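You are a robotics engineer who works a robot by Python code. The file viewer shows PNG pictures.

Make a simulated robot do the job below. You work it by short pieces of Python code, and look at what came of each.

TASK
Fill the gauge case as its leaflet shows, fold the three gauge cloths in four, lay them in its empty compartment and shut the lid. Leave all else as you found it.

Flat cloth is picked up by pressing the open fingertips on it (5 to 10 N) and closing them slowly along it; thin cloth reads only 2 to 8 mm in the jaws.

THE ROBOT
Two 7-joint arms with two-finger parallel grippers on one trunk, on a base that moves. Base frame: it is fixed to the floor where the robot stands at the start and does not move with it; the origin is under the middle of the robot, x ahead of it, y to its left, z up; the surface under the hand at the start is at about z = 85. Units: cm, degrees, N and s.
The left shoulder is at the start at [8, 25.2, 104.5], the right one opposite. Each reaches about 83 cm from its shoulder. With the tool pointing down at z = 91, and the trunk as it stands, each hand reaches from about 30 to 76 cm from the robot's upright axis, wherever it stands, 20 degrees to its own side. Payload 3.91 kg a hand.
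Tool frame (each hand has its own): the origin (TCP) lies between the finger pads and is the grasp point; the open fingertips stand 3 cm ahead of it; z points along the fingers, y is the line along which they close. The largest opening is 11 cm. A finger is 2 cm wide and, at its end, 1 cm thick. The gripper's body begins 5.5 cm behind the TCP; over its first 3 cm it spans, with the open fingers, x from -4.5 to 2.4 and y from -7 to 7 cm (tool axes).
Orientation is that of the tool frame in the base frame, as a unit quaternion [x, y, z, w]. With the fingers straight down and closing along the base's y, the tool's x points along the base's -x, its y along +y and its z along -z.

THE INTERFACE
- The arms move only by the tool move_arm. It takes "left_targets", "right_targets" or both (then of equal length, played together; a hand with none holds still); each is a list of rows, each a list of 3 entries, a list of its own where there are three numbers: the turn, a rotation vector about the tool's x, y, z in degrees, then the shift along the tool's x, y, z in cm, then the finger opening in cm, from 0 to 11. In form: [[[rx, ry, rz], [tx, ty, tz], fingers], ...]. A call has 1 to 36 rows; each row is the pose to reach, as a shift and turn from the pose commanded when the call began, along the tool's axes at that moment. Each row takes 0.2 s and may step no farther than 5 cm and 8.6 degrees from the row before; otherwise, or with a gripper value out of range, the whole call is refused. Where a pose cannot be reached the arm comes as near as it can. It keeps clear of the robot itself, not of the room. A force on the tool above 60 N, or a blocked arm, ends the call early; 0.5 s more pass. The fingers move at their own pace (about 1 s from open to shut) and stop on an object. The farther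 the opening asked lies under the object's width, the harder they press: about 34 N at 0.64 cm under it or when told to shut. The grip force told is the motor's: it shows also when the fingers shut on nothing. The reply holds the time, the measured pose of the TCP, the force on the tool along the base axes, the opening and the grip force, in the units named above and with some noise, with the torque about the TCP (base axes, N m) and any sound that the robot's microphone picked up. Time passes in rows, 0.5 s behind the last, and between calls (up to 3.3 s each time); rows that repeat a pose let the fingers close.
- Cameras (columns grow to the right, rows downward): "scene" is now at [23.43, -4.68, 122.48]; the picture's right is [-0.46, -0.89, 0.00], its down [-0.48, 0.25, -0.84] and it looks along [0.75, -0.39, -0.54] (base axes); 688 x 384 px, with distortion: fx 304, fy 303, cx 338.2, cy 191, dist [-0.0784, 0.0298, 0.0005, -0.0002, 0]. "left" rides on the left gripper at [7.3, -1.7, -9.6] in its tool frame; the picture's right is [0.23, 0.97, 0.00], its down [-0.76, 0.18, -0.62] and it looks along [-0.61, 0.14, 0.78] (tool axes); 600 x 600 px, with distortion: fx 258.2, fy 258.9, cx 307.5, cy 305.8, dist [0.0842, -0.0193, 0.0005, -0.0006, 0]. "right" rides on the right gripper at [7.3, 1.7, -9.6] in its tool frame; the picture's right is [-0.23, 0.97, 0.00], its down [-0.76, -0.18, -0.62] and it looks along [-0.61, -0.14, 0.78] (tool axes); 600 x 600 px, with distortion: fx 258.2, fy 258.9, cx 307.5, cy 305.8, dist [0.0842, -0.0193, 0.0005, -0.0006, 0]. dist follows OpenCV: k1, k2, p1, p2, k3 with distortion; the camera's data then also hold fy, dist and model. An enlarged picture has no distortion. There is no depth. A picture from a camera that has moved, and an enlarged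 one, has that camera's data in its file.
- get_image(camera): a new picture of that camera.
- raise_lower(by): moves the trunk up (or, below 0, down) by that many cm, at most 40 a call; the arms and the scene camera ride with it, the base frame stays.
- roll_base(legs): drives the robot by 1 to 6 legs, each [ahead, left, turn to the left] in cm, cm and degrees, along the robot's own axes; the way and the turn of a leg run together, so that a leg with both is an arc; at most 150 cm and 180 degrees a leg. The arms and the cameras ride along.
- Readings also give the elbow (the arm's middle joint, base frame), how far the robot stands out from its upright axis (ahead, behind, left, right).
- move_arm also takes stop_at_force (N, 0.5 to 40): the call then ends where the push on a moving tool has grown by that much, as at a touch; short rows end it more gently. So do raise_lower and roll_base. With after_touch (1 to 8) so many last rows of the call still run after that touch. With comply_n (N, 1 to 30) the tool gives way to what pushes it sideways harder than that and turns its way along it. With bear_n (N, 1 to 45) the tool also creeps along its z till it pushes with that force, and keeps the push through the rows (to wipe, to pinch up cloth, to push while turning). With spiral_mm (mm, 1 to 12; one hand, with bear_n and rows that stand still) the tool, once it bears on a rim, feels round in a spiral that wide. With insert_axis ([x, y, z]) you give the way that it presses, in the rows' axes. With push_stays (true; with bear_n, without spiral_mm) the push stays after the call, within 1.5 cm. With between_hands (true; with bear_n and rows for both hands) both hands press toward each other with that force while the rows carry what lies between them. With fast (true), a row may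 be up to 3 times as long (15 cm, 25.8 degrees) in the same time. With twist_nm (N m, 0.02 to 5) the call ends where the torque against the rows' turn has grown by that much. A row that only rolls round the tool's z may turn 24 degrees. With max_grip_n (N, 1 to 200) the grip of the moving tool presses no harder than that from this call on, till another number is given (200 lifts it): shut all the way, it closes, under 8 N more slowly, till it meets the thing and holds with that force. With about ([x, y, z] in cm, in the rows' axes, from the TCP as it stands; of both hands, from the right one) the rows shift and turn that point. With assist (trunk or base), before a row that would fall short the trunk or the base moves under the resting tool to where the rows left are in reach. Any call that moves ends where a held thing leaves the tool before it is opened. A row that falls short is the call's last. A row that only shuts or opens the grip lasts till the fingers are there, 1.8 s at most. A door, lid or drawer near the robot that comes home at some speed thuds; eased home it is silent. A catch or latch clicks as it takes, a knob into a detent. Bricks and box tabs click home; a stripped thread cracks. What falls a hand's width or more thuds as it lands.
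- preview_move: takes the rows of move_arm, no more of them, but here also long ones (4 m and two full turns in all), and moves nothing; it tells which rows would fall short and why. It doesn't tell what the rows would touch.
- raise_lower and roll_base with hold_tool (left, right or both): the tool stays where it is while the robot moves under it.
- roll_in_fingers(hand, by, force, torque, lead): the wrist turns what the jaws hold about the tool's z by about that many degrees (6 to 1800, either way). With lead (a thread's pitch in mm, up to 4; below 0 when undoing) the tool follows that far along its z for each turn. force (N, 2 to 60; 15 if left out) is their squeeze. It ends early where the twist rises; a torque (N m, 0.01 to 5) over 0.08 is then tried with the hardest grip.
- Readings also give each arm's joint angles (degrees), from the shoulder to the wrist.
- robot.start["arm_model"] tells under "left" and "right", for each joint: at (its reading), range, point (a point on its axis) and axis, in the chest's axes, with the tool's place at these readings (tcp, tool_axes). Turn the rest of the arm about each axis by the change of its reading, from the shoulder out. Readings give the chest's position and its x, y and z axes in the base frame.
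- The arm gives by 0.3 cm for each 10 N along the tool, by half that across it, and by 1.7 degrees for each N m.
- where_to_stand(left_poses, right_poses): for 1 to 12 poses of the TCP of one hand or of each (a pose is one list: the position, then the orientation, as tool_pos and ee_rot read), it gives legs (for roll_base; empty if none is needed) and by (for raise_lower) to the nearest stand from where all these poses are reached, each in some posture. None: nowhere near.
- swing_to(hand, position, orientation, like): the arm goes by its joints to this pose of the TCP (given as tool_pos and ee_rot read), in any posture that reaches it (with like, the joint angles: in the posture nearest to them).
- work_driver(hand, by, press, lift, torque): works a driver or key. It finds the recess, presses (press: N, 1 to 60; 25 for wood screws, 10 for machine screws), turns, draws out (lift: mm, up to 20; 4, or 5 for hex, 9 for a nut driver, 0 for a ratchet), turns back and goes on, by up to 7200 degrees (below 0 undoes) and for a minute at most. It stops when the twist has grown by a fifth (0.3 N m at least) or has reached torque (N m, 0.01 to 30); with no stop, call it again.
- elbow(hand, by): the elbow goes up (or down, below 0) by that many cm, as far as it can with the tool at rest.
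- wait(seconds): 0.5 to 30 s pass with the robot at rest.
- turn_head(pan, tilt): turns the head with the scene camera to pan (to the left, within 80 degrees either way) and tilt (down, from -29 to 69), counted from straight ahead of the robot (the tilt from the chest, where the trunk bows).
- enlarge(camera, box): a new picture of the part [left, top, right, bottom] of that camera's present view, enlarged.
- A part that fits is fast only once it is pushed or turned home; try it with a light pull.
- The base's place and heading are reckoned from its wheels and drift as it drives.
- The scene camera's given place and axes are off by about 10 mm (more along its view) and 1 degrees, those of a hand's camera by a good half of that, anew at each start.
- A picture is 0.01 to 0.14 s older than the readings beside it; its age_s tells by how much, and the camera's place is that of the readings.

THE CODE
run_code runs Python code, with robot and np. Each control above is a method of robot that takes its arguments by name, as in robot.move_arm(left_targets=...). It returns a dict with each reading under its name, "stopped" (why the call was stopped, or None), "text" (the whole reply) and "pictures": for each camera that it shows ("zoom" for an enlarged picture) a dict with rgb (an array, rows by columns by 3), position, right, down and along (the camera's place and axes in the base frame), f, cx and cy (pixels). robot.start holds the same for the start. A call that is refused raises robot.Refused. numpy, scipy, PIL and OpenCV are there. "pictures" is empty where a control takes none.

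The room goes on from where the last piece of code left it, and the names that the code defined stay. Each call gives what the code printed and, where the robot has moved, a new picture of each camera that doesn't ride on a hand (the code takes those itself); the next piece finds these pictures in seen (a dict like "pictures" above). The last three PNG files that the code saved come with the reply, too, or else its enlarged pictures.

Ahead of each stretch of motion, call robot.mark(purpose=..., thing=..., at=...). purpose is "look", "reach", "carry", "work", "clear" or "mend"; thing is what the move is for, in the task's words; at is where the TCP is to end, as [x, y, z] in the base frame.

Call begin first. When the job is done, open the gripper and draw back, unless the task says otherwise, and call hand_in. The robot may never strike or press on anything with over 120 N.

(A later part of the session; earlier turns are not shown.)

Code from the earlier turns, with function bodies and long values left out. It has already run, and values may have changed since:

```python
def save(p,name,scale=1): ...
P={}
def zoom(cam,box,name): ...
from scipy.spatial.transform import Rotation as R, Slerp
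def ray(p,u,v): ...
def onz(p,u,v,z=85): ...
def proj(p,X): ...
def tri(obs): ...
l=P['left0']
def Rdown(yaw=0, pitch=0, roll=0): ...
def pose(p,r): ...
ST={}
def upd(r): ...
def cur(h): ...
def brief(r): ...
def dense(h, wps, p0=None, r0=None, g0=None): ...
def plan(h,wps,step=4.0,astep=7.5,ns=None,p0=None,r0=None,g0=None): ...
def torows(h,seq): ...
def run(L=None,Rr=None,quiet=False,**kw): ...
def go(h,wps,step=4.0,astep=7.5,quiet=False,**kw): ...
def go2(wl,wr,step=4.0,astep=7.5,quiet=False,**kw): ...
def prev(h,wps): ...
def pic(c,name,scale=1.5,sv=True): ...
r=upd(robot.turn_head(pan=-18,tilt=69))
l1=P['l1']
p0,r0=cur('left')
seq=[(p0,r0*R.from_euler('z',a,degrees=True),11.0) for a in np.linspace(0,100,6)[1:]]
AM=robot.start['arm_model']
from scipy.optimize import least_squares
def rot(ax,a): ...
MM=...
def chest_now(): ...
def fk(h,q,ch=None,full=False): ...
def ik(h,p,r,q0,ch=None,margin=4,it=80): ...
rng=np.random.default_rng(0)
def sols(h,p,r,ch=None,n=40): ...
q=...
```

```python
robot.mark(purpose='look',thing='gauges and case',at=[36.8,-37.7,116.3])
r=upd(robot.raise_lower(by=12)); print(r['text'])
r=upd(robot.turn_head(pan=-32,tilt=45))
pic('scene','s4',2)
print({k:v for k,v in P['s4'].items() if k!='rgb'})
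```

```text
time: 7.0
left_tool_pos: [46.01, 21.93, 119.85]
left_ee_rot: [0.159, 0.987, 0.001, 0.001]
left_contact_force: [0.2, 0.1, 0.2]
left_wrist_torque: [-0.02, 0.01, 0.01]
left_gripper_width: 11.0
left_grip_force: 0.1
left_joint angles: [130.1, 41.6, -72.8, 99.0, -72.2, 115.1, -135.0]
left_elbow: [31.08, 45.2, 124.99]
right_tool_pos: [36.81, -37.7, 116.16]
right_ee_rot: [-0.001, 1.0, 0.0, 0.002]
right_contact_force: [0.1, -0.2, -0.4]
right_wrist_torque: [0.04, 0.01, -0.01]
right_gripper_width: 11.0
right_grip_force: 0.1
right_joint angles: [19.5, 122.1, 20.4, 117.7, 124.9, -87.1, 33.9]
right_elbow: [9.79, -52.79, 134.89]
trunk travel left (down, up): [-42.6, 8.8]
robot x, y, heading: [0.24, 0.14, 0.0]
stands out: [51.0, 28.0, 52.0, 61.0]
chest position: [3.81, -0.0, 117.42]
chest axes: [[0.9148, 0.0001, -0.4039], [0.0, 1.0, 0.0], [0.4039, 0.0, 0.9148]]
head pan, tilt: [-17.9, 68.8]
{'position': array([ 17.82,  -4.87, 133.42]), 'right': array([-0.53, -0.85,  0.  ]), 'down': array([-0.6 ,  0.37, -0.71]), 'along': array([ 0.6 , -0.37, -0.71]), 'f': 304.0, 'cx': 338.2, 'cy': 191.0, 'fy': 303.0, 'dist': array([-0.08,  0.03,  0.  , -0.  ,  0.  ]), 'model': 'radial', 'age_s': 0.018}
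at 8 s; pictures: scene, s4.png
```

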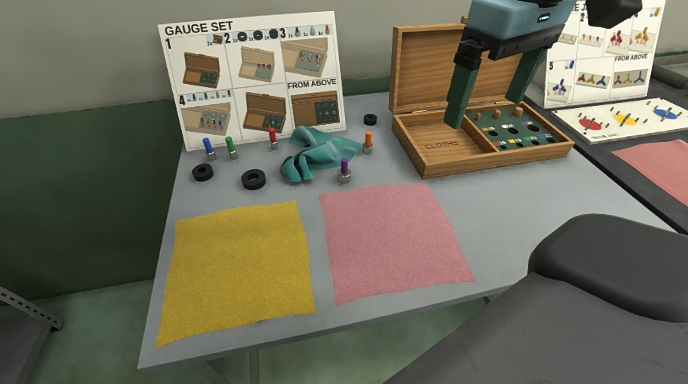

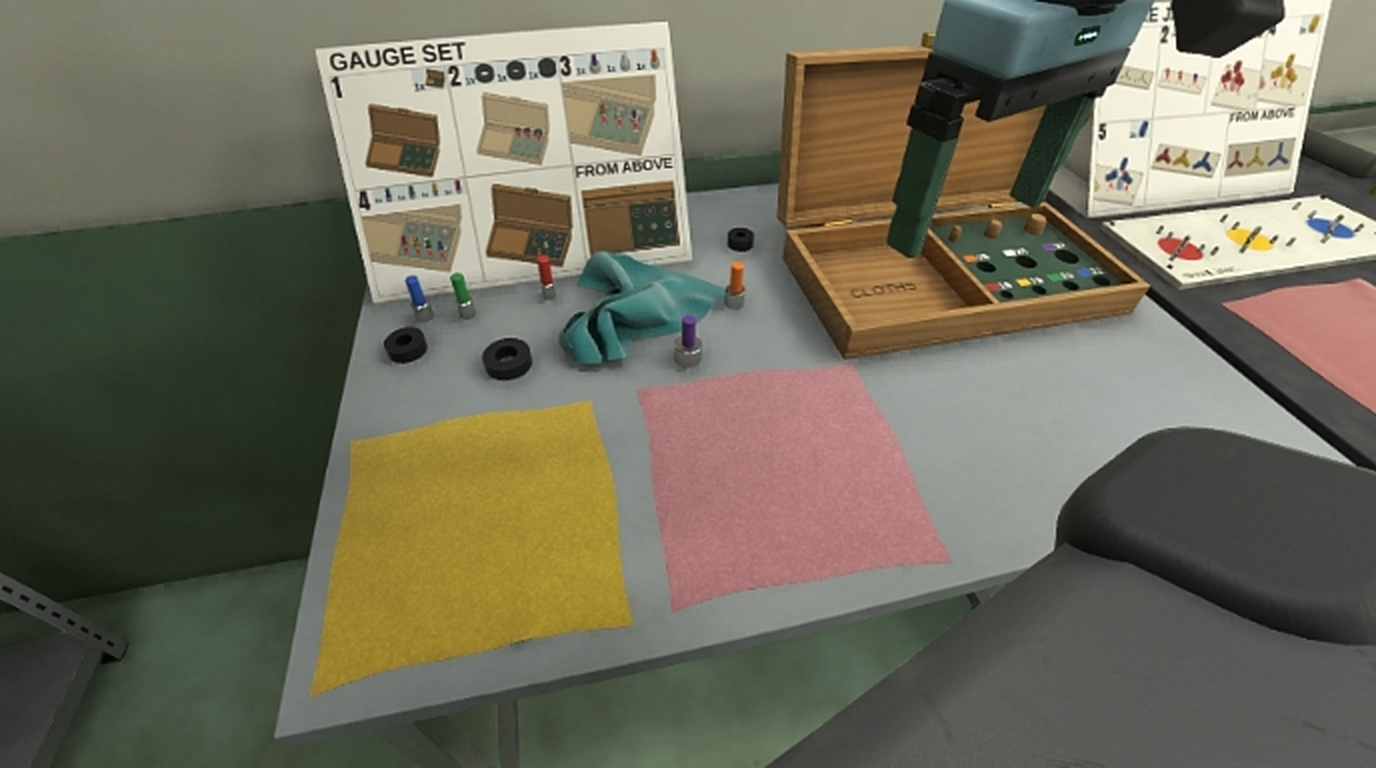

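```python
zoom('scene',[380,70,590,185],'c4')
zoom('scene',[180,115,300,200],'a4')
zoom('scene',[270,105,390,195],'b4')
```

```text
at 8 s; pictures: c4.png, a4.png, b4.png
```

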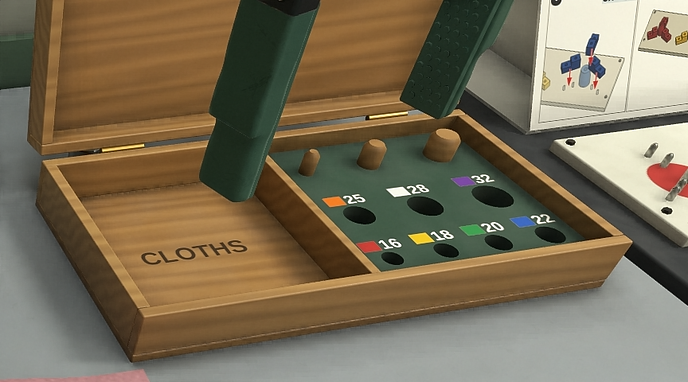

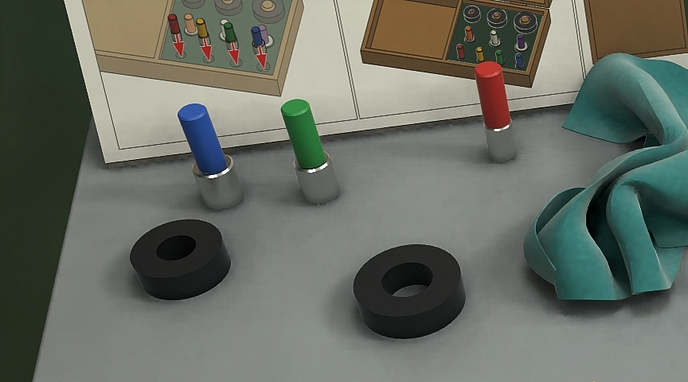

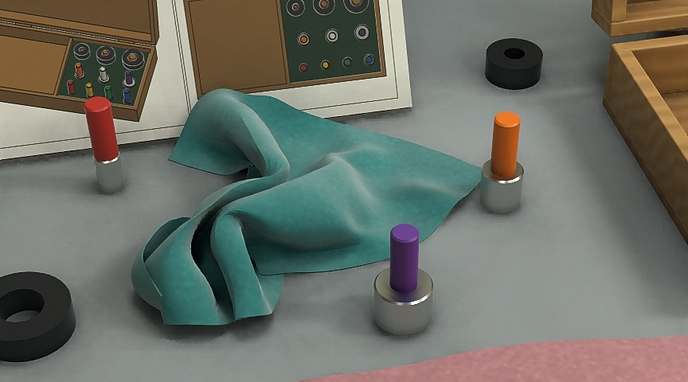

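```python
s3=P['s3'];s4=P['s4'];c4=P['c4'];a4=P['a4'];b4=P['b4']
A=onz(s3,313/2,316/2);B=onz(s3,988/2,330/2);print(A,B,np.degrees(np.arctan2(*(A-B)[[1,0]]))-90)
A=onz(s4,275/2,736/2);B=onz(s4,1030/2,568/2);print(A,B,np.degrees(np.arctan2(*(A-B)[[1,0]]))-90)
A=onz(l1,357/1.5,203/1.5);B=onz(l1,0,90/1.5);print(A,B,np.degrees(np.arctan2(*(A-B)[[1,0]]))-90)
PHI=-18.3
def T(X):
    X=np.array(X,float);return R.from_euler('z',-PHI,degrees=True).apply(X)
def B_(X):
    X=np.array(X,float);return R.from_euler('z',PHI,degrees=True).apply(X)
for n,(p,u,v,z) in dict(tabNL=(s4,137.5,368,85),tabN=(s4,515,284,85),tabR=(s4,679,233,85),tabR2=(s4,575,150,85),legR=(s4,487,302,0),
  yNL=(s4,155,348.5,85),yNR=(s4,316.5,312.5,85),yFR=(s4,295.5,200.5,85),yFL=(s4,175,220,85),
  pNL=(s4,336,305,85),pNR=(s4,475.5,281,85),pFR=(s4,427,182,85),pFL=(s4,319,194.5,85),
  caseNLb=(c4,133,362,85),caseNRb=(c4,600,287,85),caseFLb=(c4,36,205,85),
  caseNLt=(c4,140,318,89.5),caseNRt=(c4,633,241,89.5),caseFLt=(c4,42,160,89.5),caseFRt=(c4,468,111,89.5),
  h25=(c4,359,216,88),h28=(c4,425,206,88),h32=(c4,492,197,88),h16=(c4,392,259,88),h18=(c4,446,251,88),h20=(c4,499,243,88),h22=(c4,550,234,88),
  p1=(c4,306,171,88),p2=(c4,369,163,88),p3=(c4,438,153,88),
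  ringM=(a4,177,247,86.6),ringL=(a4,407,277,86.6),ringS=(b4,514,53,86.6),
  blue=(a4,223,196,85),green=(a4,320,192,85),red=(a4,502,154,85),orange=(b4,501,200,85),purple=(b4,404,315,85),
  tealA=(b4,168,160,85),tealB=(b4,484,170,85),tealC=(b4,163,324,85),tealD=(b4,272,315,85),tealE=(b4,260,275,85),leafL=(a4,106,163,85),leafR=(b4,412,107,85)).items():
    print(n,onz(p,u,v,z),T(onz(p,u,v,z)))
# heights
def height(p,base,u,v):
    o,d=ray(p,u,v);k=((base[:2]-o[:2])@d[:2])/(d[:2]@d[:2]);return o+k*d
print(height(c4,onz(c4,133,362),140,318),height(c4,onz(c4,600,287),633,241),height(b4,onz(b4,404,315),404,231),height(b4,onz(b4,404,315),404,287),height(a4,onz(a4,223,196),192,112),height(a4,onz(a4,223,196),212,166))
print('lid',T(tri([(P['s1'],872/2,125/2),(s4,786/2,54/2)])[0]),T(tri([(P['s1'],858/2,304/2),(s4,780/2,222/2)])[0]))
```

```text
[42.94 13.95 85.  ] [ 29.49 -24.45  85.  ] -19.29162906283662
[43.33 13.83 85.  ] [ 22.69 -44.69  85.  ] -19.42600311616252
[41.48 15.1  85.  ] [35.01 -4.03 85.  ] -18.692027641811748
tabNL [43.33 13.83 85.  ] [36.8  26.73 85.  ]
tabN [ 22.69 -44.69  85.  ] [ 35.58 -35.3   85.  ]
tabR [ 11.08 -84.03  85.  ] [ 36.9 -76.3  85. ]
tabR2 [ 38.22 -93.96  85.  ] [ 65.79 -77.21  85.  ]
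legR [ 32.77 -95.47   0.  ] [ 61.09 -80.36   0.  ]
yNL [44.87 11.11 85.  ] [39.11 24.64 85.  ]
yNR [ 37.09 -12.74  85.  ] [39.21 -0.45 85.  ]
yFR [ 61.41 -21.05  85.  ] [64.92 -0.7  85.  ]
yFL [69.77  3.07 85.  ] [65.28 24.82 85.  ]
pNL [ 36.5 -16.1  85. ] [39.71 -3.82 85.  ]
pNR [ 26.99 -39.18  85.  ] [ 37.92 -28.72  85.  ]
pFR [ 50.51 -49.76  85.  ] [ 63.58 -31.38  85.  ]
pFL [ 60.29 -26.33  85.  ] [65.51 -6.06 85.  ]
caseNLb [ 51.67 -49.47  85.  ] [ 64.58 -30.74  85.  ]
caseNRb [ 38.   -88.61  85.  ] [ 63.9  -72.19  85.  ]
caseFLb [ 72.16 -56.7   85.  ] [ 86.31 -31.17  85.  ]
caseNLt [ 51.73 -49.02  89.5 ] [ 64.51 -30.29  89.5 ]
caseNRt [ 38.01 -88.89  89.5 ] [ 64.   -72.46  89.5 ]
caseFLt [ 72.39 -56.85  89.5 ] [ 86.57 -31.24  89.5 ]
caseFRt [ 57.79 -96.96  89.5 ] [ 85.31 -73.91  89.5 ]
h25 [ 52.97 -75.69  88.  ] [ 74.06 -55.23  88.  ]
h28 [ 50.95 -81.78  88.  ] [ 74.06 -61.65  88.  ]
h32 [ 48.74 -87.96  88.  ] [ 73.89 -68.21  88.  ]
h16 [ 47.61 -72.84  88.  ] [ 68.07 -54.21  88.  ]
h18 [ 45.98 -77.49  88.  ] [ 67.98 -59.13  88.  ]
h20 [ 44.36 -82.16  88.  ] [ 67.91 -64.08  88.  ]
h22 [ 42.88 -86.93  88.  ] [ 68.   -69.07  88.  ]
p1 [ 60.16 -77.64  88.  ] [ 81.5  -54.82  88.  ]
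p2 [ 58.04 -83.62  88.  ] [ 81.36 -61.16  88.  ]
p3 [ 55.79 -90.52  88.  ] [ 81.39 -68.42  88.  ]
ringM [80.92 -5.97 86.6 ] [78.7  19.74 86.6 ]
ringL [ 72.11 -15.58  86.6 ] [73.35  7.85 86.6 ]
ringS [ 78.55 -53.75  86.6 ] [ 91.45 -26.36  86.6 ]
blue [86.25 -9.42 85.  ] [84.85 18.14 85.  ]
green [ 83.64 -14.3   85.  ] [83.9  12.69 85.  ]
red [ 81.42 -24.73  85.  ] [85.07  2.09 85.  ]
orange [ 67.25 -44.61  85.  ] [ 77.86 -21.24  85.  ]
purple [ 61.61 -33.85  85.  ] [ 69.12 -12.79  85.  ]
tealA [ 81.96 -28.93  85.  ] [86.9  -1.73 85.  ]
tealB [ 70.34 -45.52  85.  ] [ 81.08 -21.13  85.  ]
tealC [ 68.09 -22.08  85.  ] [71.57  0.42 85.  ]
tealD [ 65.52 -27.57  85.  ] [70.87 -5.6  85.  ]
tealE [ 68.9  -28.62  85.  ] [74.4  -5.54 85.  ]
leafL [93.08 -4.38 85.  ] [89.75 25.07 85.  ]
leafR [ 78.74 -45.51  85.  ] [ 89.04 -18.49  85.  ]
[ 51.93 -49.27  89.25] [ 37.94 -88.62  89.64] [ 61.65 -33.78  91.02] [ 61.62 -33.82  87.09] [86.25 -9.46 90.84] [86.25 -9.44 87.16]
lid [ 93.08 -30.95 110.59] [ 88.82 -30.88  89.66]
at 8 s; pictures: none, as the robot has not moved
```

```python
PHI=-19.0
def chest_at(w,t,hd,zc=117.4):
    f=(zc-105.5)/11.9; x=6.07+f*(3.57-6.07); tilt=33.3+f*(23.8-33.3)
    Rb=R.from_euler('z',hd,degrees=True)
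    return np.array([w,t,0])+Rb.apply([x,0,zc]),(Rb*R.from_euler('y',tilt,degrees=True)).as_matrix()
def best(h,p,r,ch,n=8):
    S=sols(h,p,r,ch,n)
    if not S: return None
    rg=MM[h]['rg'];return max(S,key=lambda q:min(np.minimum(q-rg[:,0],rg[:,1]-q)))
tests=dict(blue=([85,18,90.5],45),ringM=([78.7,19.7,88.3],45),ringS=([91.5,-26.4,88.3],0),p3=([81.4,-68.4,91],-15),p3b=([81.4,-68.4,91],0),p1=([81.5,-54.8,91],0),h22=([68,-69,91.5],-35),h16=([68,-54,91.5],-20),blueUp=([82,15,100],45),p3up=([79,-68,100],-15))
for h,st in [('right',(16,-13,50)),('right',(20,-12,40)),('left',(16,-40,-50)),('left',(20,-41,-40))]:
    ch=chest_at(*st);print(h,st,fk(h,MM[h]['at'],ch,True)[2][1])
    for n,(p,yaw) in tests.items():
        print('  ',n,[ (pit,None if (q:=best(h,p,Rdown(yaw,pit),ch)) is None else q.round().astype(int).tolist()) for pit in(0,25)])
```

```text
right (16, -13, 50) [ 38.78 -25.06 116.59]
   blue [(0, [114, 19, -120, 28, 117, -77, 11]), (25, [110, 40, -99, 70, 75, -58, 41])]
   ringM [(0, [114, 24, -113, 49, 106, -73, 28]), (25, [114, 37, -110, 79, 72, -55, 57])]
   ringS [(0, [85, 88, -76, 78, -88, 75, -140]), (25, [-17, 75, 34, 99, 57, -69, 56])]
   p3 [(0, [125, 75, 103, 47, -109, -75, -53]), (25, [91, 62, 111, 74, -56, -80, -76])]
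   p3b [(0, [-29, 104, -86, 47, -126, -69, -65]), (25, [112, 69, 106, 69, 111, 76, 86])]
   p1 [(0, [121, 48, 102, 81, 82, 73, 103]), (25, [83, 39, 103, 98, -42, -99, -84])]
   h22 [(0, [111, 69, 102, 79, -91, -80, -63]), (25, [132, 65, 94, 99, -68, -65, -89])]
   h16 [(0, [-45, 31, 82, 110, -106, 99, -149]), (25, [-27, 15, 86, 125, -129, 93, -158])]
   blueUp [(0, [129, 32, -119, 58, 113, -80, 25]), (25, [120, 48, -98, 86, 76, -69, 46])]
   p3up [(0, [-14, 115, -105, 58, -126, -74, -56]), (25, [-45, 40, 98, 82, 69, -84, 3])]
right (20, -12, 40) [ 40.33 -27.83 116.59]
   blue [(0, None), (25, [129, 15, -141, 67, -73, 36, -138])]
   ringM [(0, [113, 8, -114, 43, 108, -74, 27]), (25, [69, 5, -27, 76, 15, -91, 21])]
   ringS [(0, [-34, 111, 28, 83, 107, -61, 43]), (25, [55, 84, -46, 103, 58, -65, 65])]
   p3 [(0, [103, 112, -101, 61, 104, -74, 1]), (25, [94, 47, 103, 84, -52, -85, -78])]
   p3b [(0, [95, 54, 99, 61, -77, -90, -76]), (25, [89, 124, -104, 80, -58, 35, 161])]
   p1 [(0, [154, 122, -115, 90, 70, -100, 11]), (25, [125, 33, 107, 106, 113, 70, 74])]
   h22 [(0, [117, 55, 100, 89, 88, 78, 112]), (25, [118, 51, 103, 107, 118, 72, 90])]
   h16 [(0, [107, 28, 100, 117, 98, 86, 95]), (25, [-39, 23, 75, 131, -125, 83, -146])]
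   blueUp [(0, [133, 14, -131, 54, -53, 75, -157]), (25, [104, 33, -73, 84, -117, 82, -136])]
   p3up [(0, [85, 121, -83, 70, 110, -79, 3]), (25, [-37, 133, -92, 91, -83, -68, -90])]
left (16, -40, -50) [ 38.78 -27.94 116.59]
   blue [(0, None), (25, [76, 60, 110, 63, 125, 72, 148])]
   ringM [(0, [-5, 62, 106, 35, 14, -99, -1]), (25, [6, 110, -101, 72, -112, -28, -52])]
   ringS [(0, [43, 86, -31, 78, -91, 78, -140]), (25, [111, 97, -106, 99, -116, 57, -117])]
   p3 [(0, [114, 33, -104, 57, 98, -78, 58]), (25, [105, 41, -91, 81, 60, -77, 80])]
   p3b [(0, [106, 34, -87, 57, -95, 85, -107]), (25, [133, 25, -143, 77, 93, -55, 100])]
   p1 [(0, [87, 56, -63, 86, -105, 94, -104]), (25, [-35, 134, 30, 103, -104, 55, -71])]
   h22 [(0, [97, 36, -76, 86, -103, 94, -116]), (25, [90, 41, -73, 105, 49, -89, 75])]
   h16 [(0, [72, 56, -49, 115, -108, 103, -101]), (25, [-37, 128, 39, 130, -121, 66, -66])]
   blueUp [(0, [144, 71, 79, 48, 71, 84, 157]), (25, [-33, 48, 95, 80, 47, -94, 32])]
   p3up [(0, [112, 37, -81, 67, -95, 96, -116]), (25, [83, 30, -38, 89, 33, -110, 61])]
left (20, -41, -40) [ 40.33 -25.17 116.59]
   blue [(0, [107, 66, 109, 38, -98, -80, -19]), (25, [55, 114, -89, 74, -67, 29, -135])]
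   ringM [(0, [133, 117, -110, 54, 85, -83, 24]), (25, [116, 53, 110, 82, 109, 54, 120])]
   ringS [(0, [128, 75, -125, 83, -83, 70, -135]), (25, [25, 67, 0, 103, -132, 81, -127])]
   p3 [(0, [94, 15, -57, 53, 58, -99, 55]), (25, [114, 25, -105, 78, 67, -72, 85])]
   p3b [(0, [117, 17, -111, 53, -75, 75, -107]), (25, [84, 16, -53, 73, 28, -100, 77])]
   p1 [(0, [104, 45, -86, 85, -97, 86, -100]), (25, [122, 43, -115, 101, 66, -74, 105])]
   h22 [(0, [85, 15, -56, 82, 57, -109, 58]), (25, [121, 23, -113, 101, 66, -67, 91])]
   h16 [(0, None), (25, [84, 46, -71, 127, 46, -101, 92])]
   blueUp [(0, [88, 115, -80, 62, -74, 83, -148]), (25, [129, 41, 91, 89, -82, -61, -51])]
   p3up [(0, [119, 22, -95, 63, 95, -89, 66]), (25, [73, -19, 2, 85, 150, 110, -162])]
at 8 s; pictures: none, as the robot has not moved
```

```python
tp=np.array([50,26,112.]);tr=Rdown(-130,10)
q,e=ik('left',tp,tr,[120,42,-73,90,100,-100,-70]);print(q,e)
robot.mark(purpose='look',thing='room for the base under the bench',at=list(tp))
try:
    r=upd(robot.swing_to(hand='left',position=list(tp),orientation=list(tr.as_quat()),like=list(q)));brief(r);print(ST['left_joint angles'])
    pic('left','l2')
except robot.Refused as ex: print(ex)
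```

```text
[ 119.4    46.77  -73.7    92.28  105.41 -108.65  -79.58] 0.004000520419366095
t=15.9 stopped=None
 left: pos [50.01, 25.96, 111.98] q [0.903, 0.421, -0.079, 0.037] F [0.5, -0.1, -0.3] w 11.0 g 0.1
 right: pos [36.76, -37.72, 116.28] q [-0.001, 1.0, 0.0, 0.003] F [0.2, -0.1, 0.0] w 11.0 g 0.1
[120.1, 46.8, -74.6, 92.2, 105.8, -108.2, -79.7]
at 16 s; pictures: scene, l2.png
```

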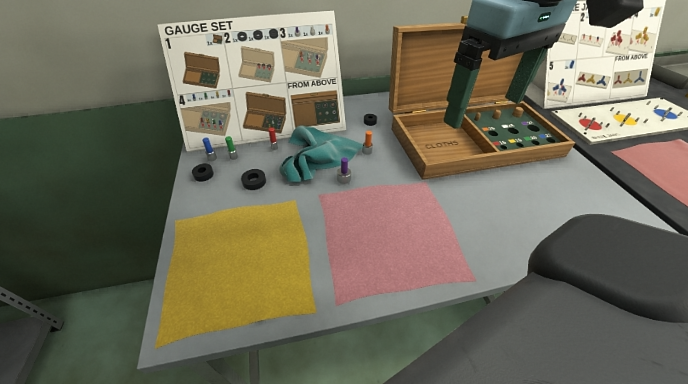

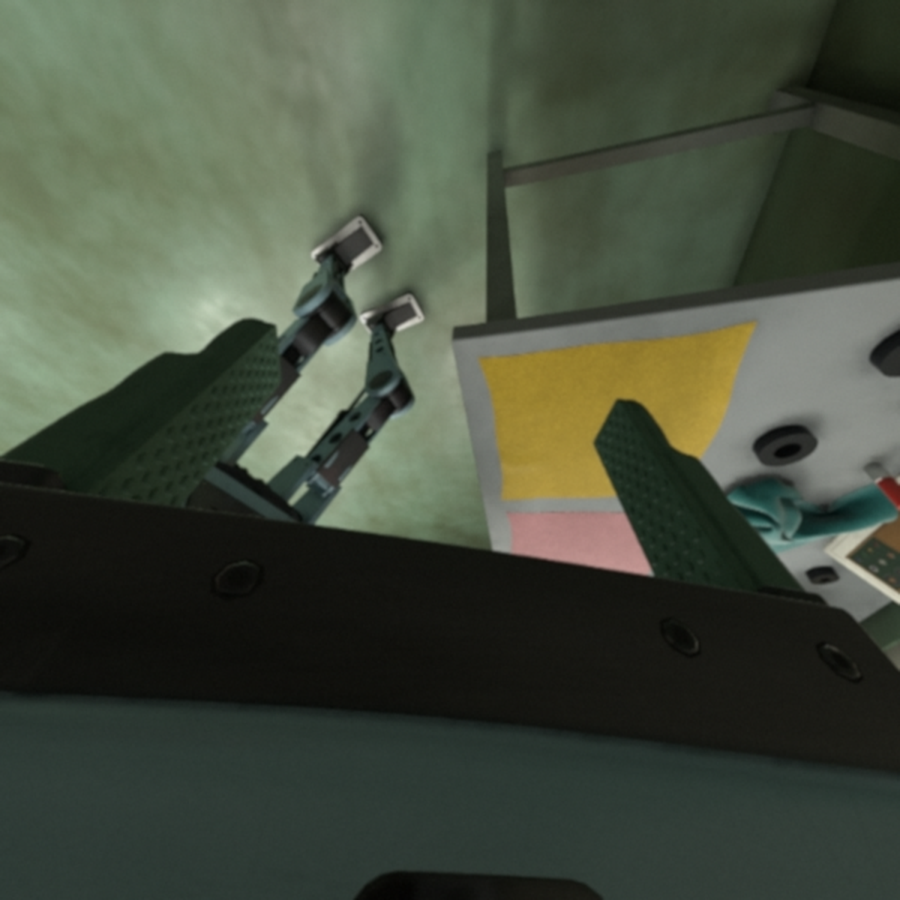

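```python
l2=P['l2']
def ony(p,u,v,y):
    o,d=ray(p,u,v);return o+d*(y-o[1])/d[1]
for n,(u,v) in dict(a=(359,216),b=(384,246),c=(311,253),d=(411,294),e=(425,317),leg=(495,153)).items(): print(n,onz(l2,u/1.5,v/1.5,0))
print('knee',ony(l2,357/1.5,320/1.5,14),ony(l2,414/1.5,400/1.5,-14),'hip',ony(l2,220/1.5,463/1.5,14),ony(l2,305/1.5,520/1.5,-12))
zoom('left',[100,120,330,360],'z1')
print(tri([(l2,785/1.5,443/1.5),(a4,407,277)]),tri([(l2,822/1.5,574/1.5),(b4,514,53)]),tri([(l2,785/1.5,443/1.5),(l,320/1.5,485/1.5)]))
```

```text
a [ 8.4  15.21  0.  ]
b [10.16  6.28  0.  ]
c [-10.28  13.81   0.  ]
d [ 9.69 -8.61  0.  ]
e [  9.74 -17.     0.  ]
leg [46.63 10.99  0.  ]
knee [23.38 14.   63.51] [ 13.93 -14.    47.43] hip [ 7.92 14.   87.67] [ -6.87 -12.    77.2 ]
(array([ 72.7 , -15.5 ,  85.01]), [0.8621089259971879, 0.8621089259971666]) (array([ 79.57, -54.67,  85.21]), [0.49028880600984415, 0.49028880600984526]) (array([ 71.78, -14.19,  85.02]), [0.10180153731152747, 0.1018015373115303])
at 16 s; pictures: z1.png
```

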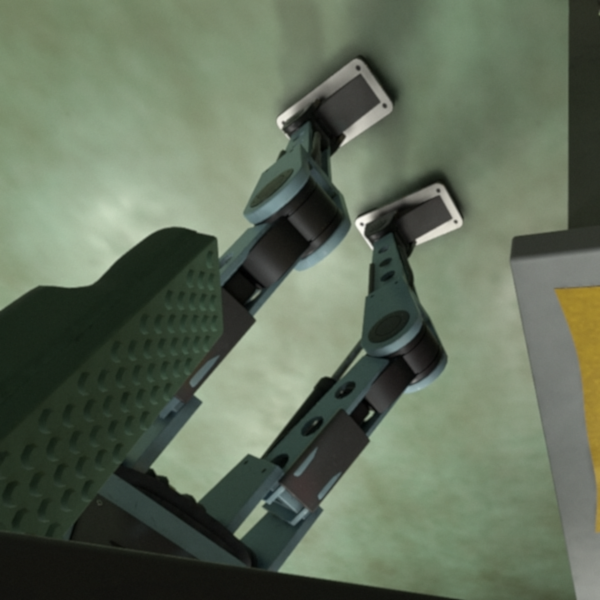

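```python
print('shelf',T(onz(l1,660/1.5,420/1.5,15)),T(onz(l1,870/1.5,90/1.5,15)))
tg=B_([21,-7.5,0])[:2]-np.array(ST['robot x, y, heading'][:2]);th=PHI+35
al=R.from_euler('z',-th/2,degrees=True).apply([*tg,0])[:2];print(tg,al,th)
robot.mark(purpose='reach',thing='ring gauges',at=[63,-40,116])
r=upd(robot.roll_base(legs=[[float(al[0]),float(al[1]),float(th)]]));print(r['text'])
print(T([*ST['robot x, y, heading'][:2],0]))
pic('scene','s5',2);pic('right','r5');pic('left','l5')
```

```text
shelf [ 78.78 109.75  15.  ] [  6.24 105.49  15.  ]
[ 17.18 -14.07] [ 15.06 -16.32] 16.0
time: 18.1
left_tool_pos: [57.78, 24.57, 112.02]
left_ee_rot: [0.837, 0.54, -0.073, 0.048]
left_contact_force: [0.3, 0.1, -0.2]
left_wrist_torque: [-0.01, 0.05, -0.01]
left_gripper_width: 11.0
left_grip_force: 0.0
left_joint angles: [120.1, 46.9, -74.6, 92.3, 105.8, -108.2, -79.6]
left_elbow: [33.1, 40.02, 120.11]
right_tool_pos: [62.07, -40.36, 116.36]
right_ee_rot: [-0.136, 0.991, 0.0, 0.003]
right_contact_force: [0.0, -0.2, 0.2]
right_wrist_torque: [0.04, 0.0, 0.01]
right_gripper_width: 11.0
right_grip_force: 0.1
right_joint angles: [19.8, 122.1, 20.5, 117.6, 125.0, -87.3, 33.8]
right_elbow: [40.19, -62.18, 134.92]
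trunk travel left (down, up): [-42.7, 8.8]
robot x, y, heading: [16.42, -13.71, 15.4]
stands out: [58.0, 28.0, 55.0, 61.0]
chest position: [20.24, -12.83, 117.37]
chest axes: [[0.8815, 0.2443, -0.404], [-0.2673, 0.9636, -0.0006], [0.3891, 0.1085, 0.9148]]
head pan, tilt: [-32.0, 44.9]
[19.99 -7.62  0.  ]
at 18 s; pictures: scene, s5.png, r5.png, l5.png
```

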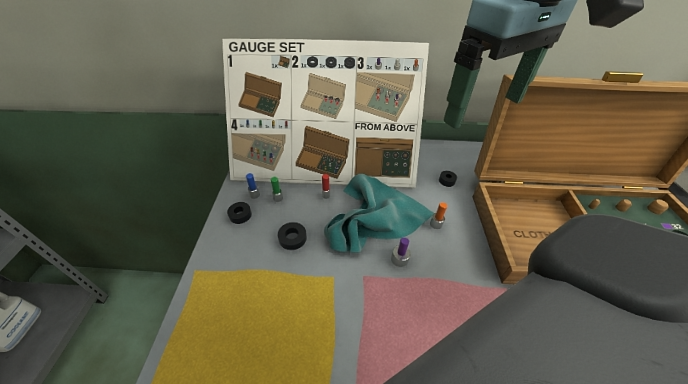

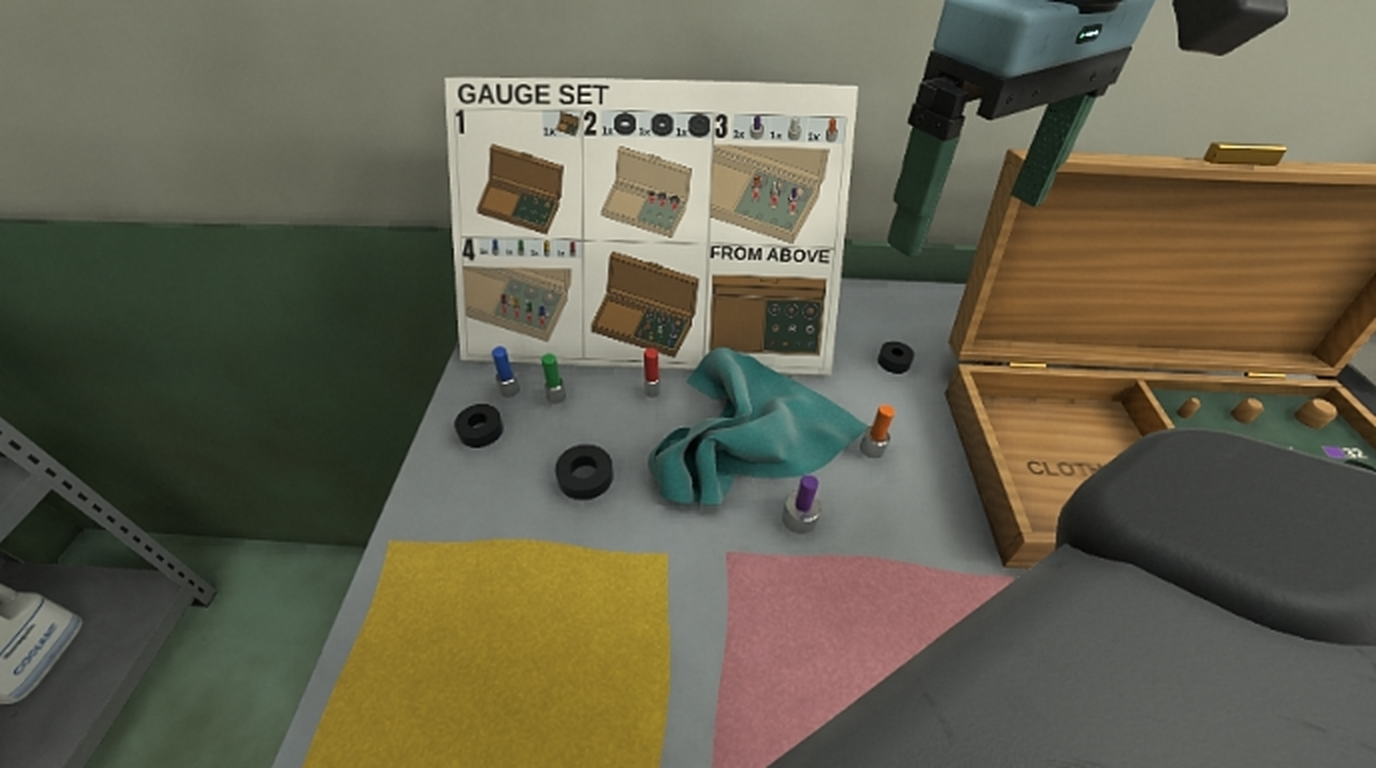

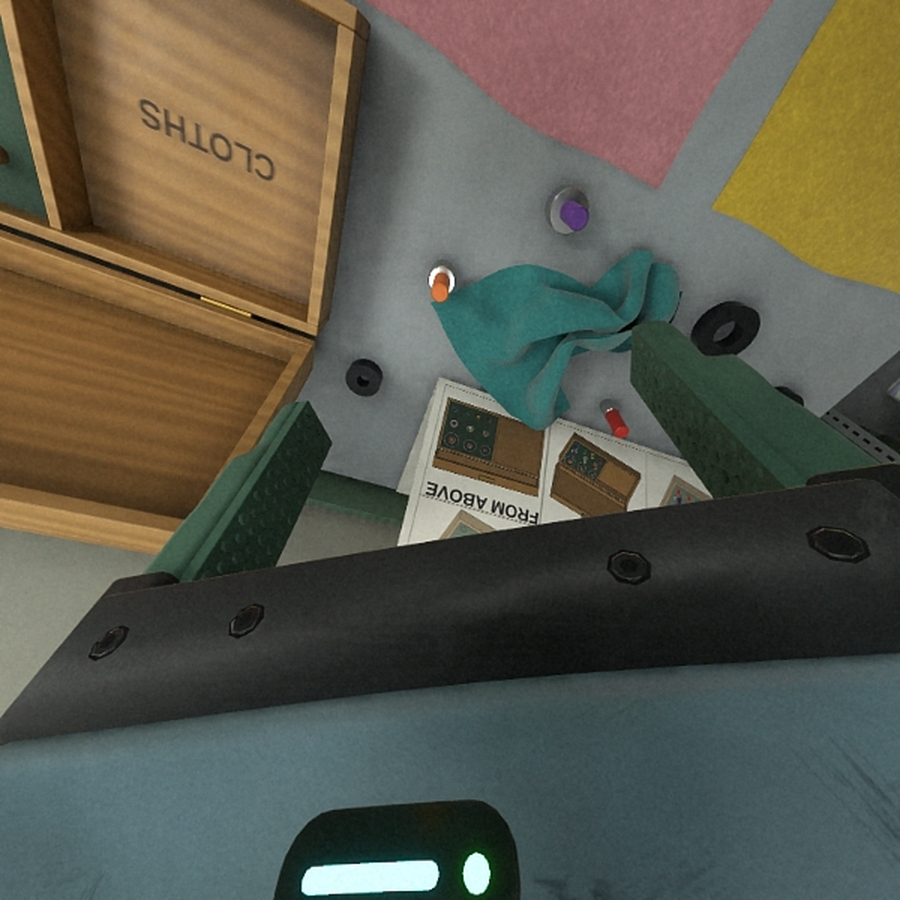

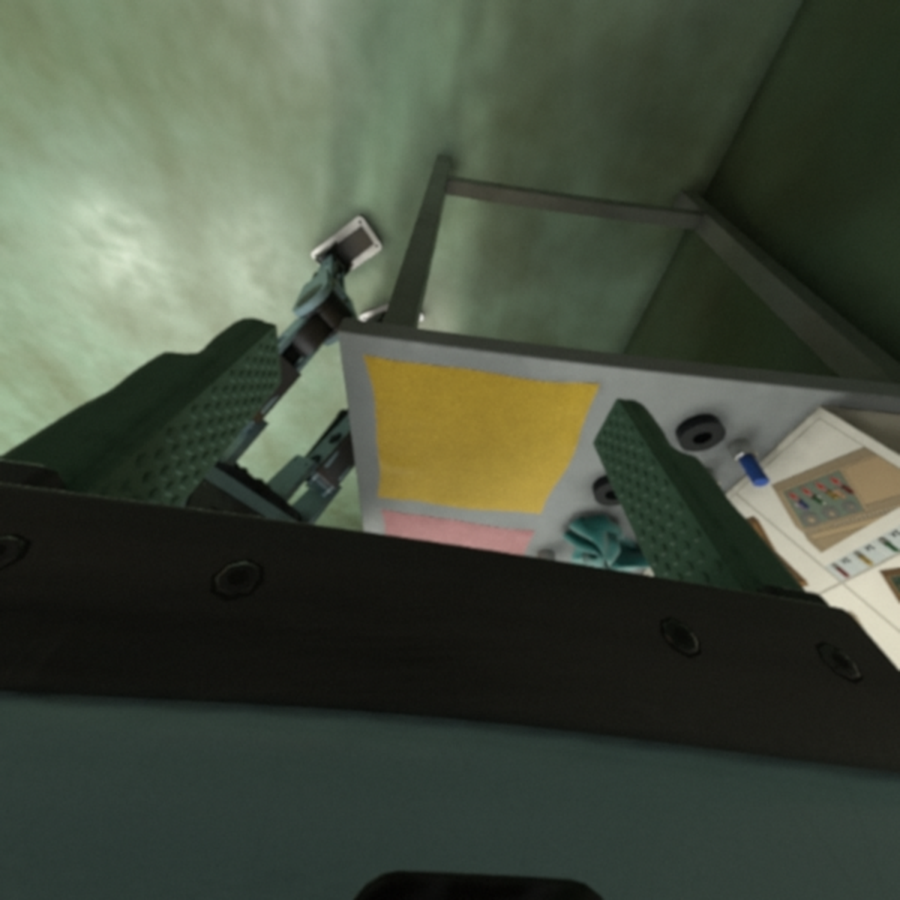

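```python
zoom('right',[270,110,480,320],'rz5')
zoom('scene',[310,160,460,270],'sz5')
zoom('right',[195,190,335,330],'rz5b')
```

```text
at 18 s; pictures: rz5.png, sz5.png, rz5b.png
```

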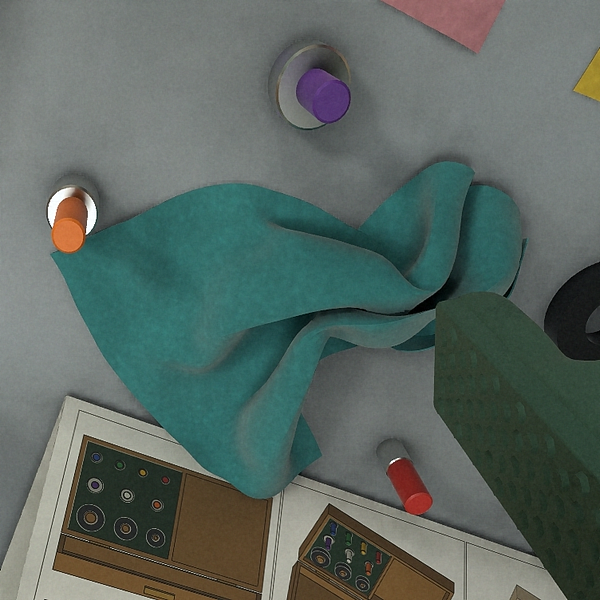

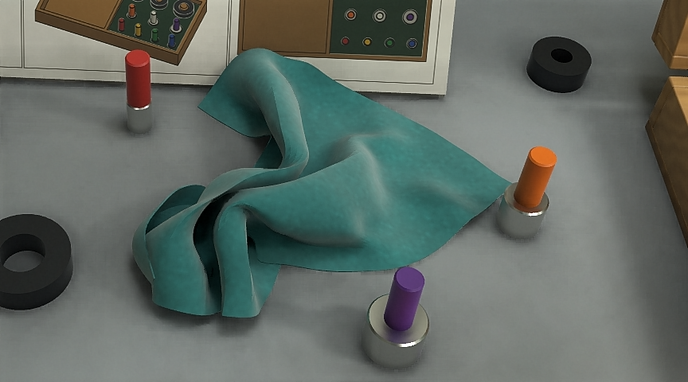

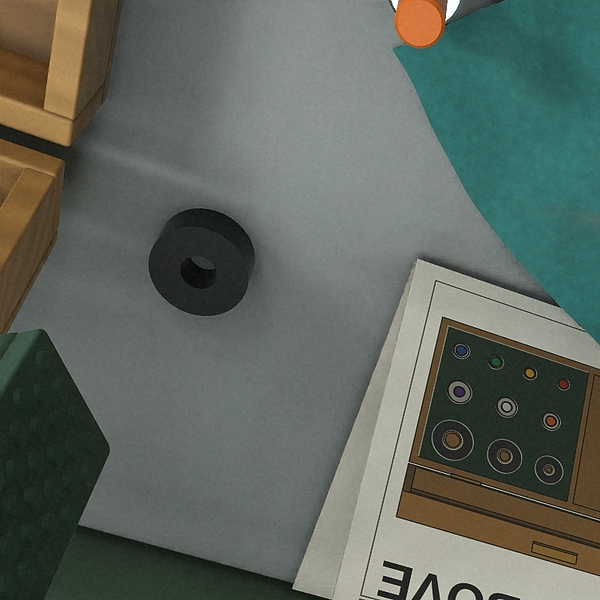

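```python
r5=P['r5'];s5=P['s5'];l5=P['l5'];rz5=P['rz5'];sz5=P['sz5'];rz5b=P['rz5b']
p0,r0=cur('right')
for x in(1,-1):
    for y in(-5.5,5.5): print(x,y,proj(r5,p0+r0.apply([x,y,3]))*1.5)
print('ringS',T(onz(rz5b,198,271,86.5)),T(onz(sz5,561,56,86.5)),tri([(rz5b,198,271),(sz5,561,56)]))
print('ringL',T(onz(r5,727/1.5,331/1.5,86.5)),T(onz(s5,583/2,466/2,86.5)),tri([(r5,727/1.5,331/1.5),(s5,583/2,466/2)]))
print('ringM',T(onz(l5,703/1.5,436/1.5,86.5)),T(onz(s5,477/2,420/2,86.5)))
for n,a,b in [('purple',(324,97),(408,275)),('orange',(68,236),(542,157)),('red',(417,503),(137,58))]:
    X,e=tri([(rz5,*a),(sz5,*b)]);print(n,T(X),e,T(onz(rz5,*a,91)),T(onz(sz5,*b,91)))
zoom('right',[170,230,270,330],'z1');zoom('right',[390,190,490,290],'z2')
```

```text
1 -5.5 [[312.86 413.97]]
1 5.5 [[617.14 349.47]]
-1 -5.5 [[335.98 455.23]]
-1 5.5 [[615.85 401.15]]
ringS [ 87.89 -23.49  86.5 ] [ 90.7 -24.9  86.5] (array([ 73.48, -49.6 ,  90.74]), [0.3016373618933259, 0.301637361893321])
ringL [69.27  9.51 86.5 ] [72.78  8.95 86.5 ] (array([ 68.01, -15.43,  90.11]), [0.7739824660941638, 0.7739824660941598])
ringM [76.62 22.04 86.5 ] [78.14 20.87 86.5 ]
purple [ 66.31 -11.36  93.76] [0.6442731754969689, 0.6442731754969665] [ 66.03 -11.15  91.  ] [ 68.82 -11.54  91.  ]
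orange [ 74.1  -18.75  94.  ] [0.3208169351629189, 0.3208169351629466] [ 74.75 -18.84  91.  ] [ 77.15 -19.82  91.  ]
red [80.1   2.44 94.16] [0.5707626653949377, 0.5707626653949647] [81.11  4.12 91.  ] [84.28  3.16 91.  ]
at 18 s; pictures: z1.png, z2.png
```

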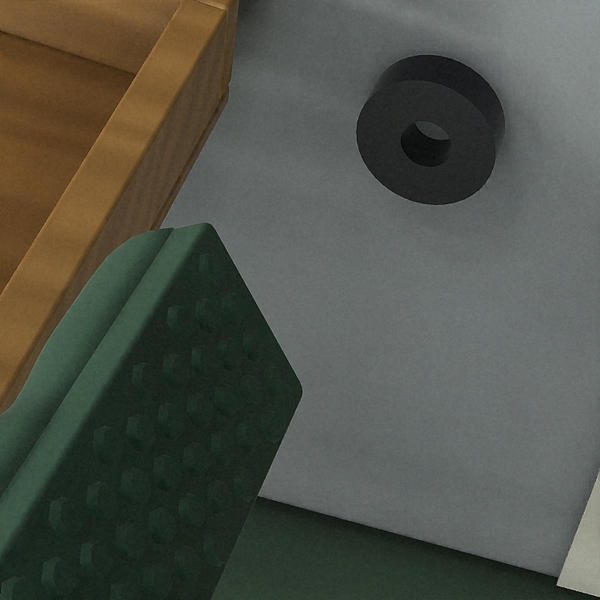

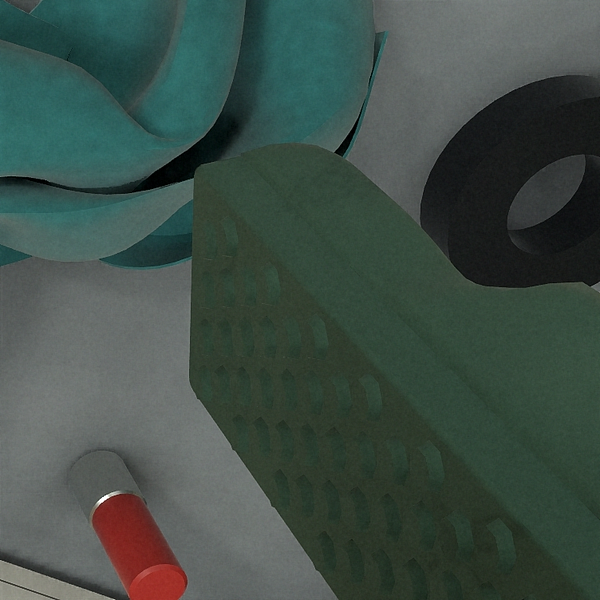

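```python
P['rf1']=P['z1'];P['rf2']=P['z2']
CAMOF={'scene0':'scene','s1':'scene','s2':'scene','s3':'scene','s4':'scene','s5':'scene','c4':'scene','a4':'scene','b4':'scene','sz5':'scene','left0':'left','l1':'left','l2':'left','l5':'left','right0':'right','r5':'right','rz5':'right','rz5b':'right','rf1':'right','rf2':'right'}
for k,c in CAMOF.items():
    P[k]['cam']=c;P[k]['stand']=1 if ('5' in k or k.startswith('rf')) else 0
    if k in('rf1','rf2','r5'): P[k]['tool']=cur('right')
P['l5']['tool']=cur('left')
STAND=1
CAL={c:np.zeros(6) for c in['scene','left','right']};DR={0:np.zeros(3),1:np.zeros(3)}
def cp(p,cal=None,dr=None):
    if isinstance(p,str): p=P[p]
    c=(cal or CAL)[p['cam']];M=np.array([p['right'],p['down'],p['along']],float).T
    U,_,Vt=np.linalg.svd(M);M=U@Vt
    o=np.array(p['position'])+M@c[:3];M=M@R.from_rotvec(np.radians(c[3:])).as_matrix()
    d=(dr or DR).get(p['stand'],np.zeros(3))
    if np.any(d):
        Rz=rot([0,0,1],np.radians(d[2]));o=Rz@o+np.array([d[0],d[1],0]);M=Rz@M
    q=dict(p);q.update(position=o,right=M[:,0],down=M[:,1],along=M[:,2]);return q
def pic(c,name,scale=1.5,sv=True):
    r=robot.get_image(camera=c);upd(r);p=P[name]=r['pictures'][c];p['cam']=c;p['stand']=STAND
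    if c!='scene': p['tool']=cur(c)
    if sv: save(p,name,scale)
    return p
def zoom(c,box,name,sv=True):
    r=robot.enlarge(camera=c,box=[int(x) for x in box]);p=P[name]=r['pictures']['zoom'];p['cam']=c;p['stand']=STAND
    if c!='scene': p['tool']=cur(c)
    if sv: save(p,name)
    return p
OBS=[]
def ob(img,sc,sig=1.0,**pts):
    for n,(u,v) in pts.items(): OBS.append((img,n,u/sc,v/sc,sig))
ob('s1',2,yFL=(349,514),yFR=(643,486),pFL=(698,478),pFR=(960,461),pNR=(1142,729),cNLb=(951,454),leafL=(404,368),leafR=(761,346),leafTL=(384,105),leafTR=(746,96))
ob('s3',2,tab=(313,316),yNL=(354,280),yNR=(761,280),pNL=(813,275),pFR=(1133,16))
ob('s4',2,tab=(275,736),yNL=(310,697),yNR=(633,625),yFR=(591,401),yFL=(350,440),pNL=(672,610),pNR=(951,562),pFR=(854,364),pFL=(638,389),leafTL=(316,49),leafTR=(666,22))
ob('a4',1,3,rM=(177,247),rL=(407,277),leafL=(106,163),blue=(192,111),green=(295,107),red=(488,69))
ob('b4',1,3,rS=(514,53),purple=(404,232),orange=(507,118),leafR=(412,107),tealB=(485,170),tealA=(168,160))
ob('c4',1,2,cNLb=(133,362))
ob('left0',1.5,yNR=(358,94),yNL=(637,303),yFL=(478,491),pNL=(304,63),tab=(676,291),rL=(320,489))
ob('l1',1.5,tab=(357,203),yNL=(323,236),yFL=(322,491))
ob('l2',1.5,tab=(453,338),yNL=(480,357),yFL=(756,321),yNR=(502,500),pNL=(509,513),rL=(789,446))
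ob('right0',1.5,pNR=(415,32),pNL=(889,118),pFL=(658,477))
ob('s5',2,yFL=(388,541),yFR=(667,554),pFL=(727,551),rM=(477,420),rL=(583,466),leafTL=(444,78),leafTR=(858,86),leafL=(459,361),leafR=(831,375),blue=(499,351),green=(549,358))
ob('sz5',1,2,rS=(561,56),purple=(408,275),orange=(542,157),red=(137,58),leafR=(446,96),tealA=(198,107))
ob('r5',1.5,pFL=(658,189),yFR=(712,208),rL=(727,331))
ob('rz5',1,2,purple=(324,97),orange=(68,236),red=(417,503),leafR=(66,396),tealB=(50,254),pFL=(478,54),yFR=(573,92))
ob('rz5b',1,3,rS=(198,271),leafR=(417,260),tealB=(393,48))
ob('l5',1.5,tab=(340,333),yNL=(364,356),yFL=(600,383),yNR=(378,500),yFR=(545,514),rM=(703,436),leafL=(822,409))
FING=[('rf1',(1,-5.5,3),207,221,4),('rf1',(-1,-5.5,3),304,390,4),('rf2',(1,5.5,3),194,163,4),('rf2',(-1,5.5,3),190,386,4),
      ('l5',(1,-5.5,3),277/1.5,326/1.5,1.5),('l5',(-1,-5.5,3),280/1.5,381/1.5,1.5),('l5',(1,5.5,3),616/1.5,400/1.5,1.5),('l5',(-1,5.5,3),594/1.5,442/1.5,1.5)]
ZP={n:(85.15,0.15) for n in['yFL','yFR','yNL','yNR','pFL','pFR','pNL','pNR']};ZP.update(tab=(85,.1),cNLb=(85,.15),leafL=(85.2,.2),leafR=(85.2,.2))
PT={}
def ba(verbose=True):
    global CAL,DR,TZ
    names=sorted({o[1] for o in OBS});stands=[s for s in sorted({P[o[0]]['stand'] for o in OBS}) if s!=STAND]
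    for n in names:
        if n not in PT:
            oo=[(cp(o[0]),o[2],o[3]) for o in OBS if o[1]==n]
            PT[n]=tri(oo)[0] if len(oo)>1 else onz(*oo[0],ZP.get(n,(86,))[0])
    cams=['scene','left','right']
    x0=np.r_[np.concatenate([CAL[c] for c in cams]),np.concatenate([DR.get(s,np.zeros(3)) for s in stands]),0,np.concatenate([PT[n] for n in names])]
    imgs=sorted({o[0] for o in OBS});idx={n:i for i,n in enumerate(names)}
    by={im:[o for o in OBS if o[0]==im] for im in imgs}
    def un(x):
        cal={c:x[6*i:6*i+6] for i,c in enumerate(cams)};dr={s:x[18+3*i:21+3*i] for i,s in enumerate(stands)};dr[STAND]=np.zeros(3)
        k=18+3*len(stands);return cal,dr,x[k],x[k+1:].reshape(-1,3)
    def res(x,rep=False):
        cal,dr,dz,X=un(x);out=[]
        for im in imgs:
            oo=by[im];uv=proj(cp(im,cal,dr),X[[idx[o[1]] for o in oo]])
            e=(uv-np.array([[o[2],o[3]] for o in oo]))/np.array([o[4] for o in oo])[:,None];out.append(e.ravel())
            if rep: print(im,' '.join(f"{o[1]}:{np.linalg.norm(a):.1f}" for o,a in zip(oo,e)))
        for im,X0,u,v,sg in FING:
            tp,tr=P[im]['tool'];e=(proj(cp(im,cal,{-1:0}),tp+tr.apply(X0))[0]-[u,v])/sg;out.append(e)
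            if rep: print('fing',im,e)
        out.append(cal['scene']/[1,1,1.5,1,1,1]);out+= [cal[c]/[.55,.55,.9,.6,.6,.6] for c in('left','right')]
        out+=[dr[s]/[1,1,1] for s in stands];out.append([dz/.5])
        out.append([(X[idx[n]][2]-dz-z)/sg for n,(z,sg) in ZP.items() if n in idx])
        return np.concatenate(out)
    s=least_squares(res,x0,loss='soft_l1',f_scale=1.5,max_nfev=40)
    CAL,DR,TZ,X=un(s.x)
    for n in names: PT[n]=X[idx[n]]
    if verbose: res(s.x,True)
    print(CAL,DR,'dz',TZ)
ba()
for n in PT: print(n,T(PT[n]))
```

```text
a4 rM:0.7 rL:1.8 leafL:0.3 blue:0.1 green:0.0 red:0.5
b4 rS:0.6 purple:0.8 orange:0.3 leafR:0.2 tealB:2.0 tealA:0.0
c4 cNLb:0.5
l1 tab:3.8 yNL:1.6 yFL:1.0
l2 tab:1.5 yNL:1.4 yFL:0.5 yNR:0.7 pNL:1.2 rL:1.5
l5 tab:1.2 yNL:0.5 yFL:0.4 yNR:1.3 yFR:1.5 rM:0.9 leafL:1.3
left0 yNR:0.7 yNL:0.6 yFL:0.6 pNL:0.8 tab:1.2 rL:0.9
r5 pFL:0.1 yFR:0.8 rL:1.4
right0 pNR:0.3 pNL:0.7 pFL:1.0
rz5 purple:2.8 orange:0.1 red:0.6 leafR:0.7 tealB:0.3 pFL:0.9 yFR:1.0
rz5b rS:0.3 leafR:0.8 tealB:0.5
s1 yFL:0.6 yFR:1.1 pFL:1.1 pFR:0.5 pNR:0.5 cNLb:0.8 leafL:0.6 leafR:1.0 leafTL:0.2 leafTR:0.3
s3 tab:1.0 yNL:0.5 yNR:0.9 pNL:0.7 pFR:0.9
s4 tab:0.4 yNL:0.2 yNR:0.4 yFR:1.0 yFL:1.0 pNL:0.7 pNR:0.6 pFR:0.8 pFL:1.2 leafTL:0.5 leafTR:0.9
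s5 yFL:0.7 yFR:1.3 pFL:0.8 rM:0.5 rL:0.5 leafTL:0.3 leafTR:0.4 leafL:1.0 leafR:0.6 blue:0.2 green:0.0
sz5 rS:0.3 purple:2.4 orange:0.2 red:0.4 leafR:1.2 tealA:0.0
fing rf1 [-0.58 -0.53]
fing rf1 [0.26 0.97]
fing rf2 [ 0.12 -1.04]
fing rf2 [0.09 0.55]
fing l5 [ 0.86 -0.82]
fing l5 [1.53 1.14]
fing l5 [-0.22 -1.35]
fing l5 [-1.56  0.86]
{'scene': array([-0.77,  0.16, -0.08, -1.23, -0.18, -0.62]), 'left': array([ 0.47,  0.52,  1.33,  1.05, -0.68,  0.14]), 'right': array([ 0.25,  0.28,  0.86, -0.69, -1.39,  0.25])} {0: array([-0.09, -0.02, -0.26]), 1: array([0., 0., 0.])} dz -0.5175172819231553
blue [81.95 19.69 90.45]
cNLb [ 63.52 -28.79  84.5 ]
green [81.43 14.39 90.25]
leafL [85.94 26.44 84.93]
leafR [ 86.51 -15.9   84.59]
leafTL [100.44  26.23 111.22]
leafTR [101.2  -15.71 111.08]
orange [ 76.06 -18.87  90.43]
pFL [63.86 -4.03 84.67]
pFR [ 62.49 -29.15  84.63]
pNL [38.59 -2.46 84.53]
pNR [ 37.1  -27.39  84.72]
purple [ 67.55 -10.87  90.43]
rL [71.3   9.72 85.7 ]
rM [76.24 21.42 85.9 ]
rS [ 89.64 -23.88  85.58]
red [82.85  4.08 90.25]
tab [35.16 27.95 84.44]
tealA [84.66  0.36 84.25]
tealB [ 79.12 -19.21  84.35]
yFL [62.68 26.09 84.72]
yFR [63.51  1.11 84.5 ]
yNL [37.48 25.77 84.65]
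yNR [38.08  0.83 84.6 ]
at 18 s; pictures: none, as the robot has not moved
```

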